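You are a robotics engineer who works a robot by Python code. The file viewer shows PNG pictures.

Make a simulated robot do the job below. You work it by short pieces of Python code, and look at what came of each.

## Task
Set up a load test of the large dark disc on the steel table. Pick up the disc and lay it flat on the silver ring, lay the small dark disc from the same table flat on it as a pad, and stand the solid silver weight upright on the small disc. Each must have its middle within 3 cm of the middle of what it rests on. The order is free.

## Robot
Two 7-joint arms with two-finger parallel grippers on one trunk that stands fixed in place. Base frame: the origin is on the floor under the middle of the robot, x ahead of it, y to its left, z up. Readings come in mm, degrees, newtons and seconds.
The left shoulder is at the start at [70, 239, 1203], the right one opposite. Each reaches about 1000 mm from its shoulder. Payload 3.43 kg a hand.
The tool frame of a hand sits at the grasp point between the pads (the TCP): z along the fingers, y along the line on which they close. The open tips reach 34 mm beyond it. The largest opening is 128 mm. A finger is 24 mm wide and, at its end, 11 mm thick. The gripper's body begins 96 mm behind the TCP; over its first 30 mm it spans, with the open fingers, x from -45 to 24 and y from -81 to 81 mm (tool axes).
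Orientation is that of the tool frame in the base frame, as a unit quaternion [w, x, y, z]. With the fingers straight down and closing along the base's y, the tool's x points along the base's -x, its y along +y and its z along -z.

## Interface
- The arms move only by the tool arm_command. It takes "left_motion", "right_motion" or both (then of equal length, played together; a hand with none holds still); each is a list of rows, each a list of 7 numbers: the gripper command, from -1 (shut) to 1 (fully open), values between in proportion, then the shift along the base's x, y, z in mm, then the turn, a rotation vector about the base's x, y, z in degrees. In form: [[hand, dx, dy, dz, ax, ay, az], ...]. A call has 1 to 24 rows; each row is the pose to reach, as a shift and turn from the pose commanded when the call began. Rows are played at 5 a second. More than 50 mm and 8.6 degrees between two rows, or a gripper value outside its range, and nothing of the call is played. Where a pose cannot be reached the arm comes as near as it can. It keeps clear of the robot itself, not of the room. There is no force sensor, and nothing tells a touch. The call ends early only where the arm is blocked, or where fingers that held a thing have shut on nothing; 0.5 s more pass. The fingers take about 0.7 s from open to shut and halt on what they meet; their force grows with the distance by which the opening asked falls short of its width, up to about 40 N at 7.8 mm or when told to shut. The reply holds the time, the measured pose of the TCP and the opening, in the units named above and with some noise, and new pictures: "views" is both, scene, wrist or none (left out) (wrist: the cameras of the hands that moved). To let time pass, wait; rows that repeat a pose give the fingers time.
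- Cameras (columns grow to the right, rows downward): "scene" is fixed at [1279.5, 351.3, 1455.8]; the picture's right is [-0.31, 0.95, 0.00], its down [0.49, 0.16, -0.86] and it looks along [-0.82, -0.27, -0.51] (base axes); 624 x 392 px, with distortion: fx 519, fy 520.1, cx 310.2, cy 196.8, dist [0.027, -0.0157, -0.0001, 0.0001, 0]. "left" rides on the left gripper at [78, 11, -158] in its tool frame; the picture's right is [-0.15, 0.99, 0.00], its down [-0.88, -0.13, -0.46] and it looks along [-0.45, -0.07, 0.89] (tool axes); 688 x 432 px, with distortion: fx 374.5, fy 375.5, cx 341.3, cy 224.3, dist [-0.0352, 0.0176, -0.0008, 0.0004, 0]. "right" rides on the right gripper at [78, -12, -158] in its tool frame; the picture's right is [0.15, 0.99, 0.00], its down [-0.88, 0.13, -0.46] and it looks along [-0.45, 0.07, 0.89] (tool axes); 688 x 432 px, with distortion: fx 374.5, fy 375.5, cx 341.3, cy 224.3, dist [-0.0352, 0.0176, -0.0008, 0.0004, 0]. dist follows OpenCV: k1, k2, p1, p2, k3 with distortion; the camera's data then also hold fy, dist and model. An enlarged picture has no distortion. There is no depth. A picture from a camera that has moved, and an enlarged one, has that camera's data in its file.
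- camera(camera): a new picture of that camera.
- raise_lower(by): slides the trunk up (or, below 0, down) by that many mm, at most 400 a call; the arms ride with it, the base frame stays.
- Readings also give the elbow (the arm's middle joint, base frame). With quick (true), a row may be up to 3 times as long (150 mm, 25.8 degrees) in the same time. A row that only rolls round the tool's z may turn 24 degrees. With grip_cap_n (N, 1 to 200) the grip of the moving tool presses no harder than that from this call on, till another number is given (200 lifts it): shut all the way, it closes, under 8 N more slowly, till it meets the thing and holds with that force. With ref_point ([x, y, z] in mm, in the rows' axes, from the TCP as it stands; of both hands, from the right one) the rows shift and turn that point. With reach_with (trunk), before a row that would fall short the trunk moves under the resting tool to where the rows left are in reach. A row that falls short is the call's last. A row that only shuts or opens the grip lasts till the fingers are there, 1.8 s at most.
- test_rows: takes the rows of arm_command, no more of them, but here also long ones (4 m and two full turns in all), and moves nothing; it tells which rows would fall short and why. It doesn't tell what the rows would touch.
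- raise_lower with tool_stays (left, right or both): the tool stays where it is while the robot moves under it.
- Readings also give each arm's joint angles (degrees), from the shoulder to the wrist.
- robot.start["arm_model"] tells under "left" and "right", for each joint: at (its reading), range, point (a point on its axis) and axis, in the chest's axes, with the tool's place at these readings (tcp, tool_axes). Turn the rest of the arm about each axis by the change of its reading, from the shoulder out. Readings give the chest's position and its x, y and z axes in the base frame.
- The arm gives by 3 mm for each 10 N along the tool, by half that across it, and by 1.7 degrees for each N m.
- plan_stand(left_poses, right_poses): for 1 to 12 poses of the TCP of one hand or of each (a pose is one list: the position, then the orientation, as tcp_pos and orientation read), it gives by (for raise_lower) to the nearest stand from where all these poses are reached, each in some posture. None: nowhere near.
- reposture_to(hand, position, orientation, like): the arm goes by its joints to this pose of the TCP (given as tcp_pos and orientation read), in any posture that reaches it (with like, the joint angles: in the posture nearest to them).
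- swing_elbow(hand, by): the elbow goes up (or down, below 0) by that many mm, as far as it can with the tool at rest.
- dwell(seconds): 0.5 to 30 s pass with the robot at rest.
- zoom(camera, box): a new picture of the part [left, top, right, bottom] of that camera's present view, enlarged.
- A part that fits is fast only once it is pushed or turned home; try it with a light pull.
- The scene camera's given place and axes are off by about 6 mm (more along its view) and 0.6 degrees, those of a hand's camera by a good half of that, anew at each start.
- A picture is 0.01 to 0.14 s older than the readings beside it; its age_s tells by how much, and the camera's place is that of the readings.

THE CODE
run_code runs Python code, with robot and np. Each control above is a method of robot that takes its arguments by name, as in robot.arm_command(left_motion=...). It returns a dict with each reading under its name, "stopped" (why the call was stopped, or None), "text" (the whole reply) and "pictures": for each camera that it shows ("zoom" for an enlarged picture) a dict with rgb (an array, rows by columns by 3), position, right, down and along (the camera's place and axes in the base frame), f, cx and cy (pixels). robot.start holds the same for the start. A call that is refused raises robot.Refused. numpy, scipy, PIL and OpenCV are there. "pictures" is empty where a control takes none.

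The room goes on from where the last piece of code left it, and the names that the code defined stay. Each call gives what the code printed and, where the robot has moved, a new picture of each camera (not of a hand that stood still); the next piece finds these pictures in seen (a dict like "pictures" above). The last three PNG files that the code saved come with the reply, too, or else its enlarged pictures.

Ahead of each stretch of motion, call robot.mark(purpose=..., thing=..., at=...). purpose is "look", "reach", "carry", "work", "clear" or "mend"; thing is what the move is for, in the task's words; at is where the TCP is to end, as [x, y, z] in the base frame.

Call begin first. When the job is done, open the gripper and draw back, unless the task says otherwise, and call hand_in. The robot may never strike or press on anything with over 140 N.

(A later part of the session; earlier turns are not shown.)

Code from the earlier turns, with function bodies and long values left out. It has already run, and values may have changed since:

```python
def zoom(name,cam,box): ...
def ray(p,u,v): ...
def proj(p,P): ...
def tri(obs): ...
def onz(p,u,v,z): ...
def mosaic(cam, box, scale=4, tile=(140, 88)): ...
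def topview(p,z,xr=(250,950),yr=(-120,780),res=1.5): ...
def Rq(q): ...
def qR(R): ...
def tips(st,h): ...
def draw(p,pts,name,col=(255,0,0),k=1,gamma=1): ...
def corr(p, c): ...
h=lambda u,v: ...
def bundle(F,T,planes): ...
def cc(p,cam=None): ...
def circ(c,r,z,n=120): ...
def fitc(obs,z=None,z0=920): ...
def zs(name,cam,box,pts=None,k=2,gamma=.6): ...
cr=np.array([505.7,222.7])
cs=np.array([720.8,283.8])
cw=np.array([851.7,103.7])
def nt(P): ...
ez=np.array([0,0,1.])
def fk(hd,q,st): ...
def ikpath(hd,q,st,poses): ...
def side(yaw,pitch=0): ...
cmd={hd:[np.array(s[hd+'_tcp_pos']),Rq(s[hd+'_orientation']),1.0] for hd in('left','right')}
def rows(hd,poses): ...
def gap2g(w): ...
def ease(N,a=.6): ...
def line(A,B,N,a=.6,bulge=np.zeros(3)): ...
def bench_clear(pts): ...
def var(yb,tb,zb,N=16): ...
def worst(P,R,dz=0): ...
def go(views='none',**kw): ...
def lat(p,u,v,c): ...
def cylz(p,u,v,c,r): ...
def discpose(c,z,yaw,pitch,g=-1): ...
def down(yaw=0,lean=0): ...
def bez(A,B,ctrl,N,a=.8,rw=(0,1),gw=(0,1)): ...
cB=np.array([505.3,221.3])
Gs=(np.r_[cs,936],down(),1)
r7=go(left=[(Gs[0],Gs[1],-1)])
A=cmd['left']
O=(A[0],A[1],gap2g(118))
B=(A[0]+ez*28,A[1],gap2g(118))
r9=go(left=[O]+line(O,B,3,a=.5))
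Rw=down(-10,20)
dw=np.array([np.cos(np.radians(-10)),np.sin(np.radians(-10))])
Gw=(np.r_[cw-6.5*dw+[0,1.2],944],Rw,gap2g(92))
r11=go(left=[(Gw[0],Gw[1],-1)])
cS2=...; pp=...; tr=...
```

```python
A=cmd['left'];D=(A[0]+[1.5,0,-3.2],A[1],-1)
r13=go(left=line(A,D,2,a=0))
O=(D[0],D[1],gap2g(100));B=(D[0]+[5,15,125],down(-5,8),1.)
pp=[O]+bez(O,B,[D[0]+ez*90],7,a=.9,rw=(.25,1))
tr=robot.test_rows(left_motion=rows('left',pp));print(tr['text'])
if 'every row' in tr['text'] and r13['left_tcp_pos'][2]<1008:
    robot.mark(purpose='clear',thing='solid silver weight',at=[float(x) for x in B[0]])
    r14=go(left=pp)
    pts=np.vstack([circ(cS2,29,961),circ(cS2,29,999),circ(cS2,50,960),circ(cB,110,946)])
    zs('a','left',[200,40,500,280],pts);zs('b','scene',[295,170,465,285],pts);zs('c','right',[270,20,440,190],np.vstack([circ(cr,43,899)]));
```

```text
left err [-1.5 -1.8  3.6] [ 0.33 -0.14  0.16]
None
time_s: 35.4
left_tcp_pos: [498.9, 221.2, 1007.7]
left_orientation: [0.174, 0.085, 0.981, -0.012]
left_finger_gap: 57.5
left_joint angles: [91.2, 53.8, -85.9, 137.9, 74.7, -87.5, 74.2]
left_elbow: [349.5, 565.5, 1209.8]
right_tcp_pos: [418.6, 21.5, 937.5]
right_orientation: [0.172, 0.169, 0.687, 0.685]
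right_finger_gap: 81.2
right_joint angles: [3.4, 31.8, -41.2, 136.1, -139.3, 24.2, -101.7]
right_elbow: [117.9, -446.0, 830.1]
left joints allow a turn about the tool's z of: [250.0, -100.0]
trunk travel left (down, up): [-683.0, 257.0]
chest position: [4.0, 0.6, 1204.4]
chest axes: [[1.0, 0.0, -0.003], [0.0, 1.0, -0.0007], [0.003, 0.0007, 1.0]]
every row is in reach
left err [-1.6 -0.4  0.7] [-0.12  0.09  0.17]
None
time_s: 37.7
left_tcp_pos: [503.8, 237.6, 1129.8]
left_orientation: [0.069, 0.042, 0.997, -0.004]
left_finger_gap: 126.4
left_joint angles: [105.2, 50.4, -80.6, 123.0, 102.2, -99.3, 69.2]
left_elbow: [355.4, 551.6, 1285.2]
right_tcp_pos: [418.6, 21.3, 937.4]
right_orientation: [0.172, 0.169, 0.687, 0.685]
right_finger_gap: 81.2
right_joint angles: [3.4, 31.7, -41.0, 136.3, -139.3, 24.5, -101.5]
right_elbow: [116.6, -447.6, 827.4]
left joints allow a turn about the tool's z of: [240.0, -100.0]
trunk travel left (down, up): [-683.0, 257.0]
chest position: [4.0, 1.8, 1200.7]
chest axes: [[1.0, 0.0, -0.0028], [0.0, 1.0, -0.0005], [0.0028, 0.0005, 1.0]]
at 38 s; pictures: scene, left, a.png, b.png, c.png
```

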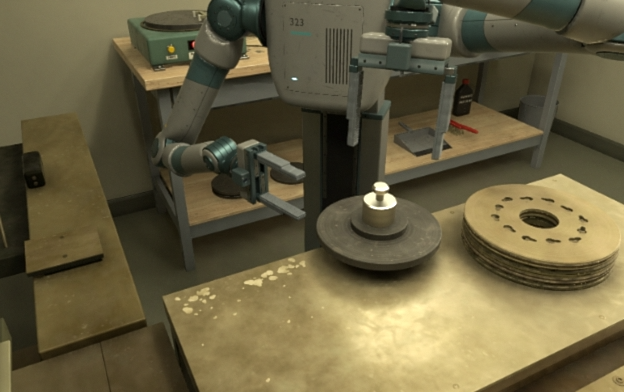

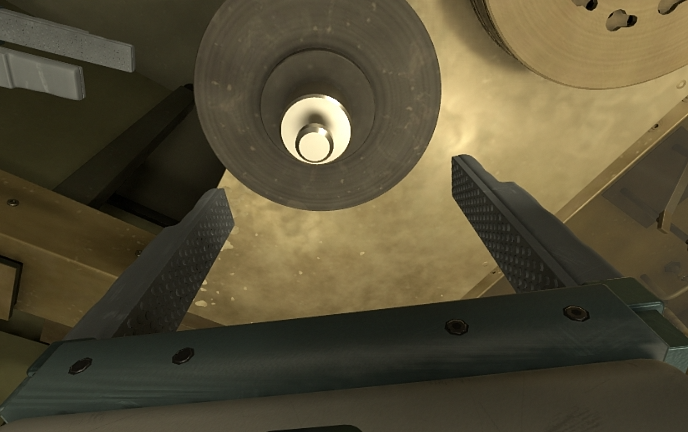

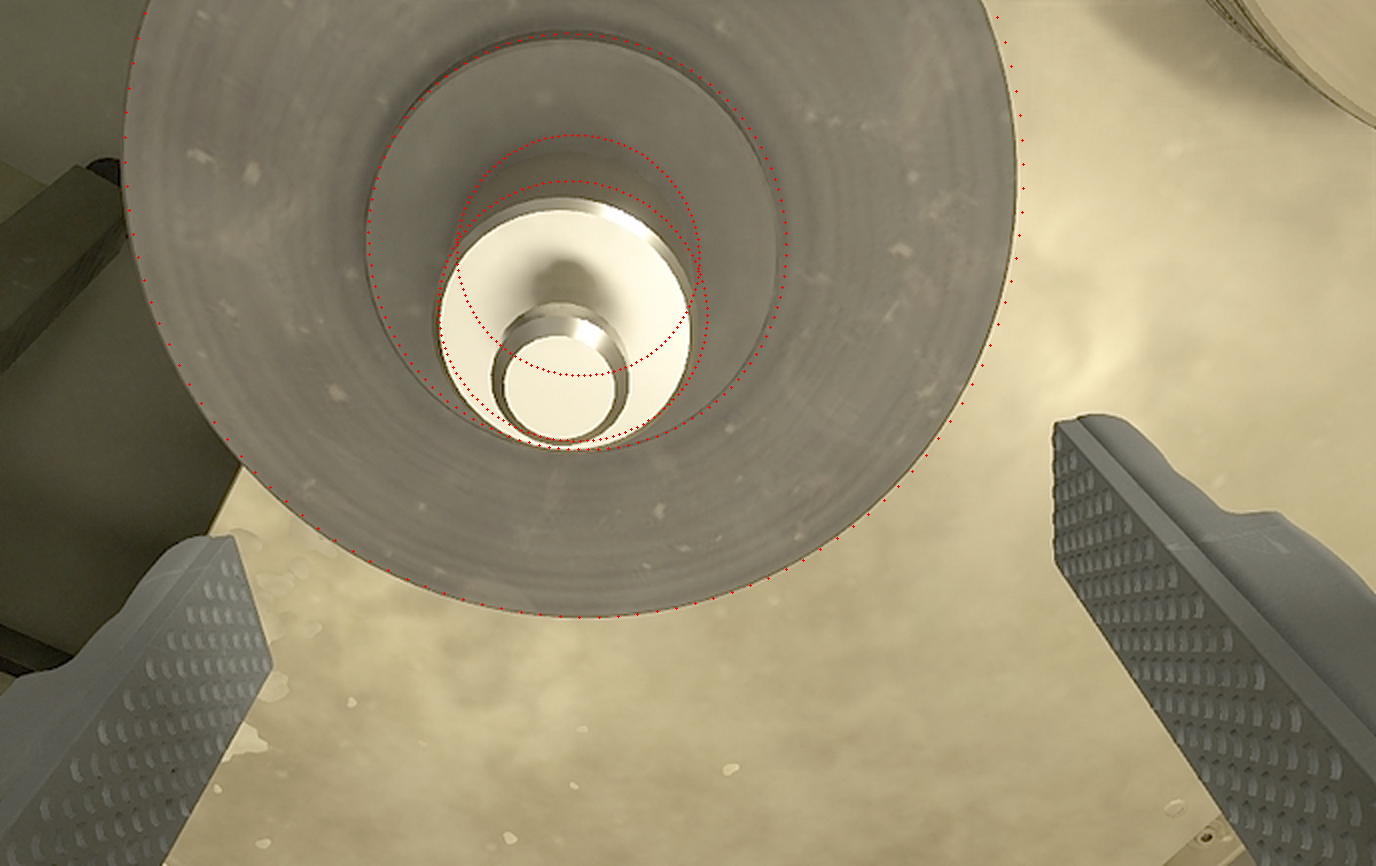

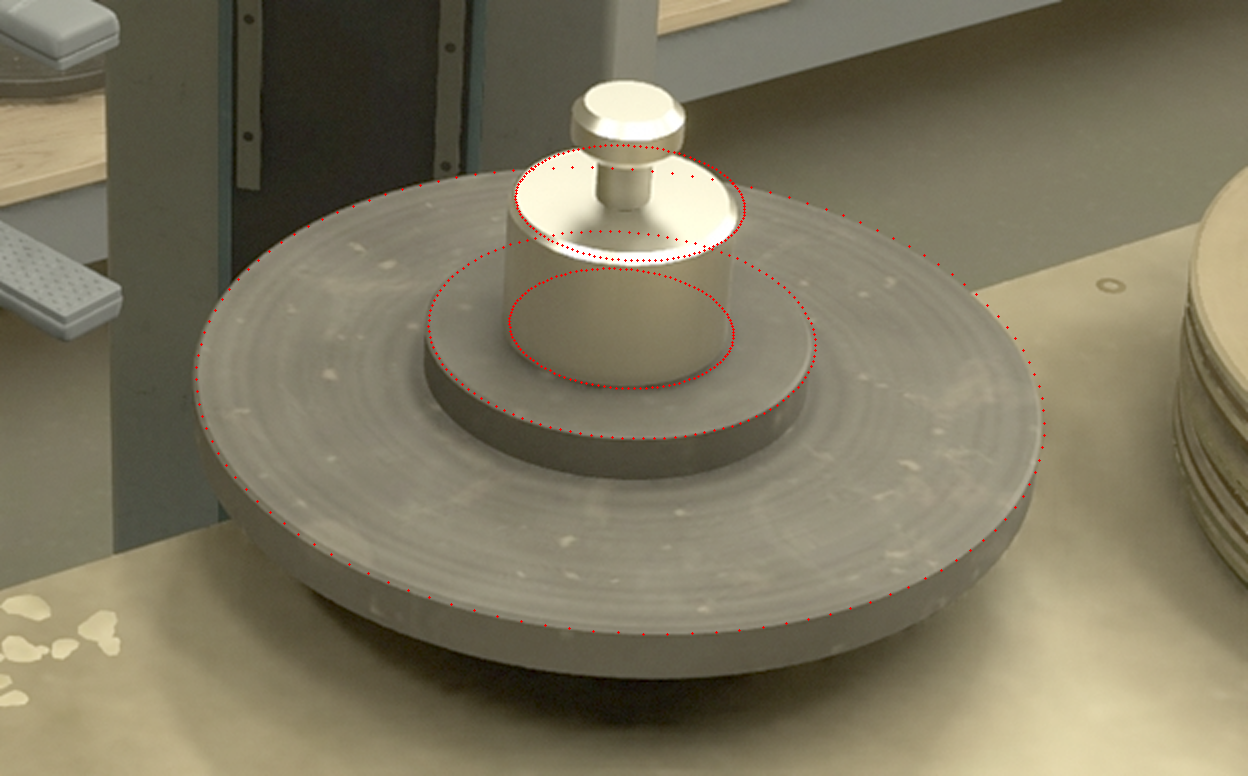

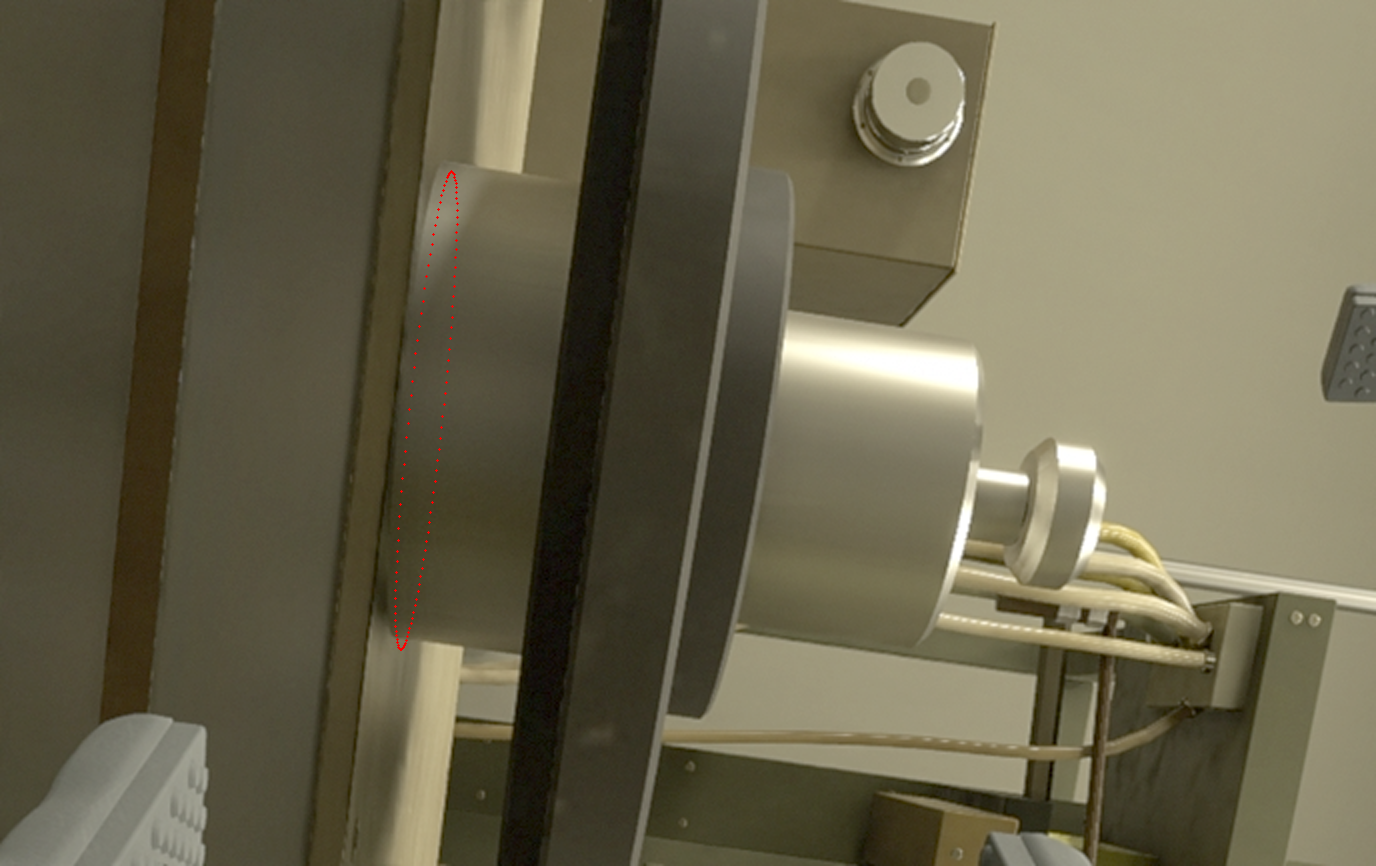

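Request:
hand_in()

```text
Handed in.
```

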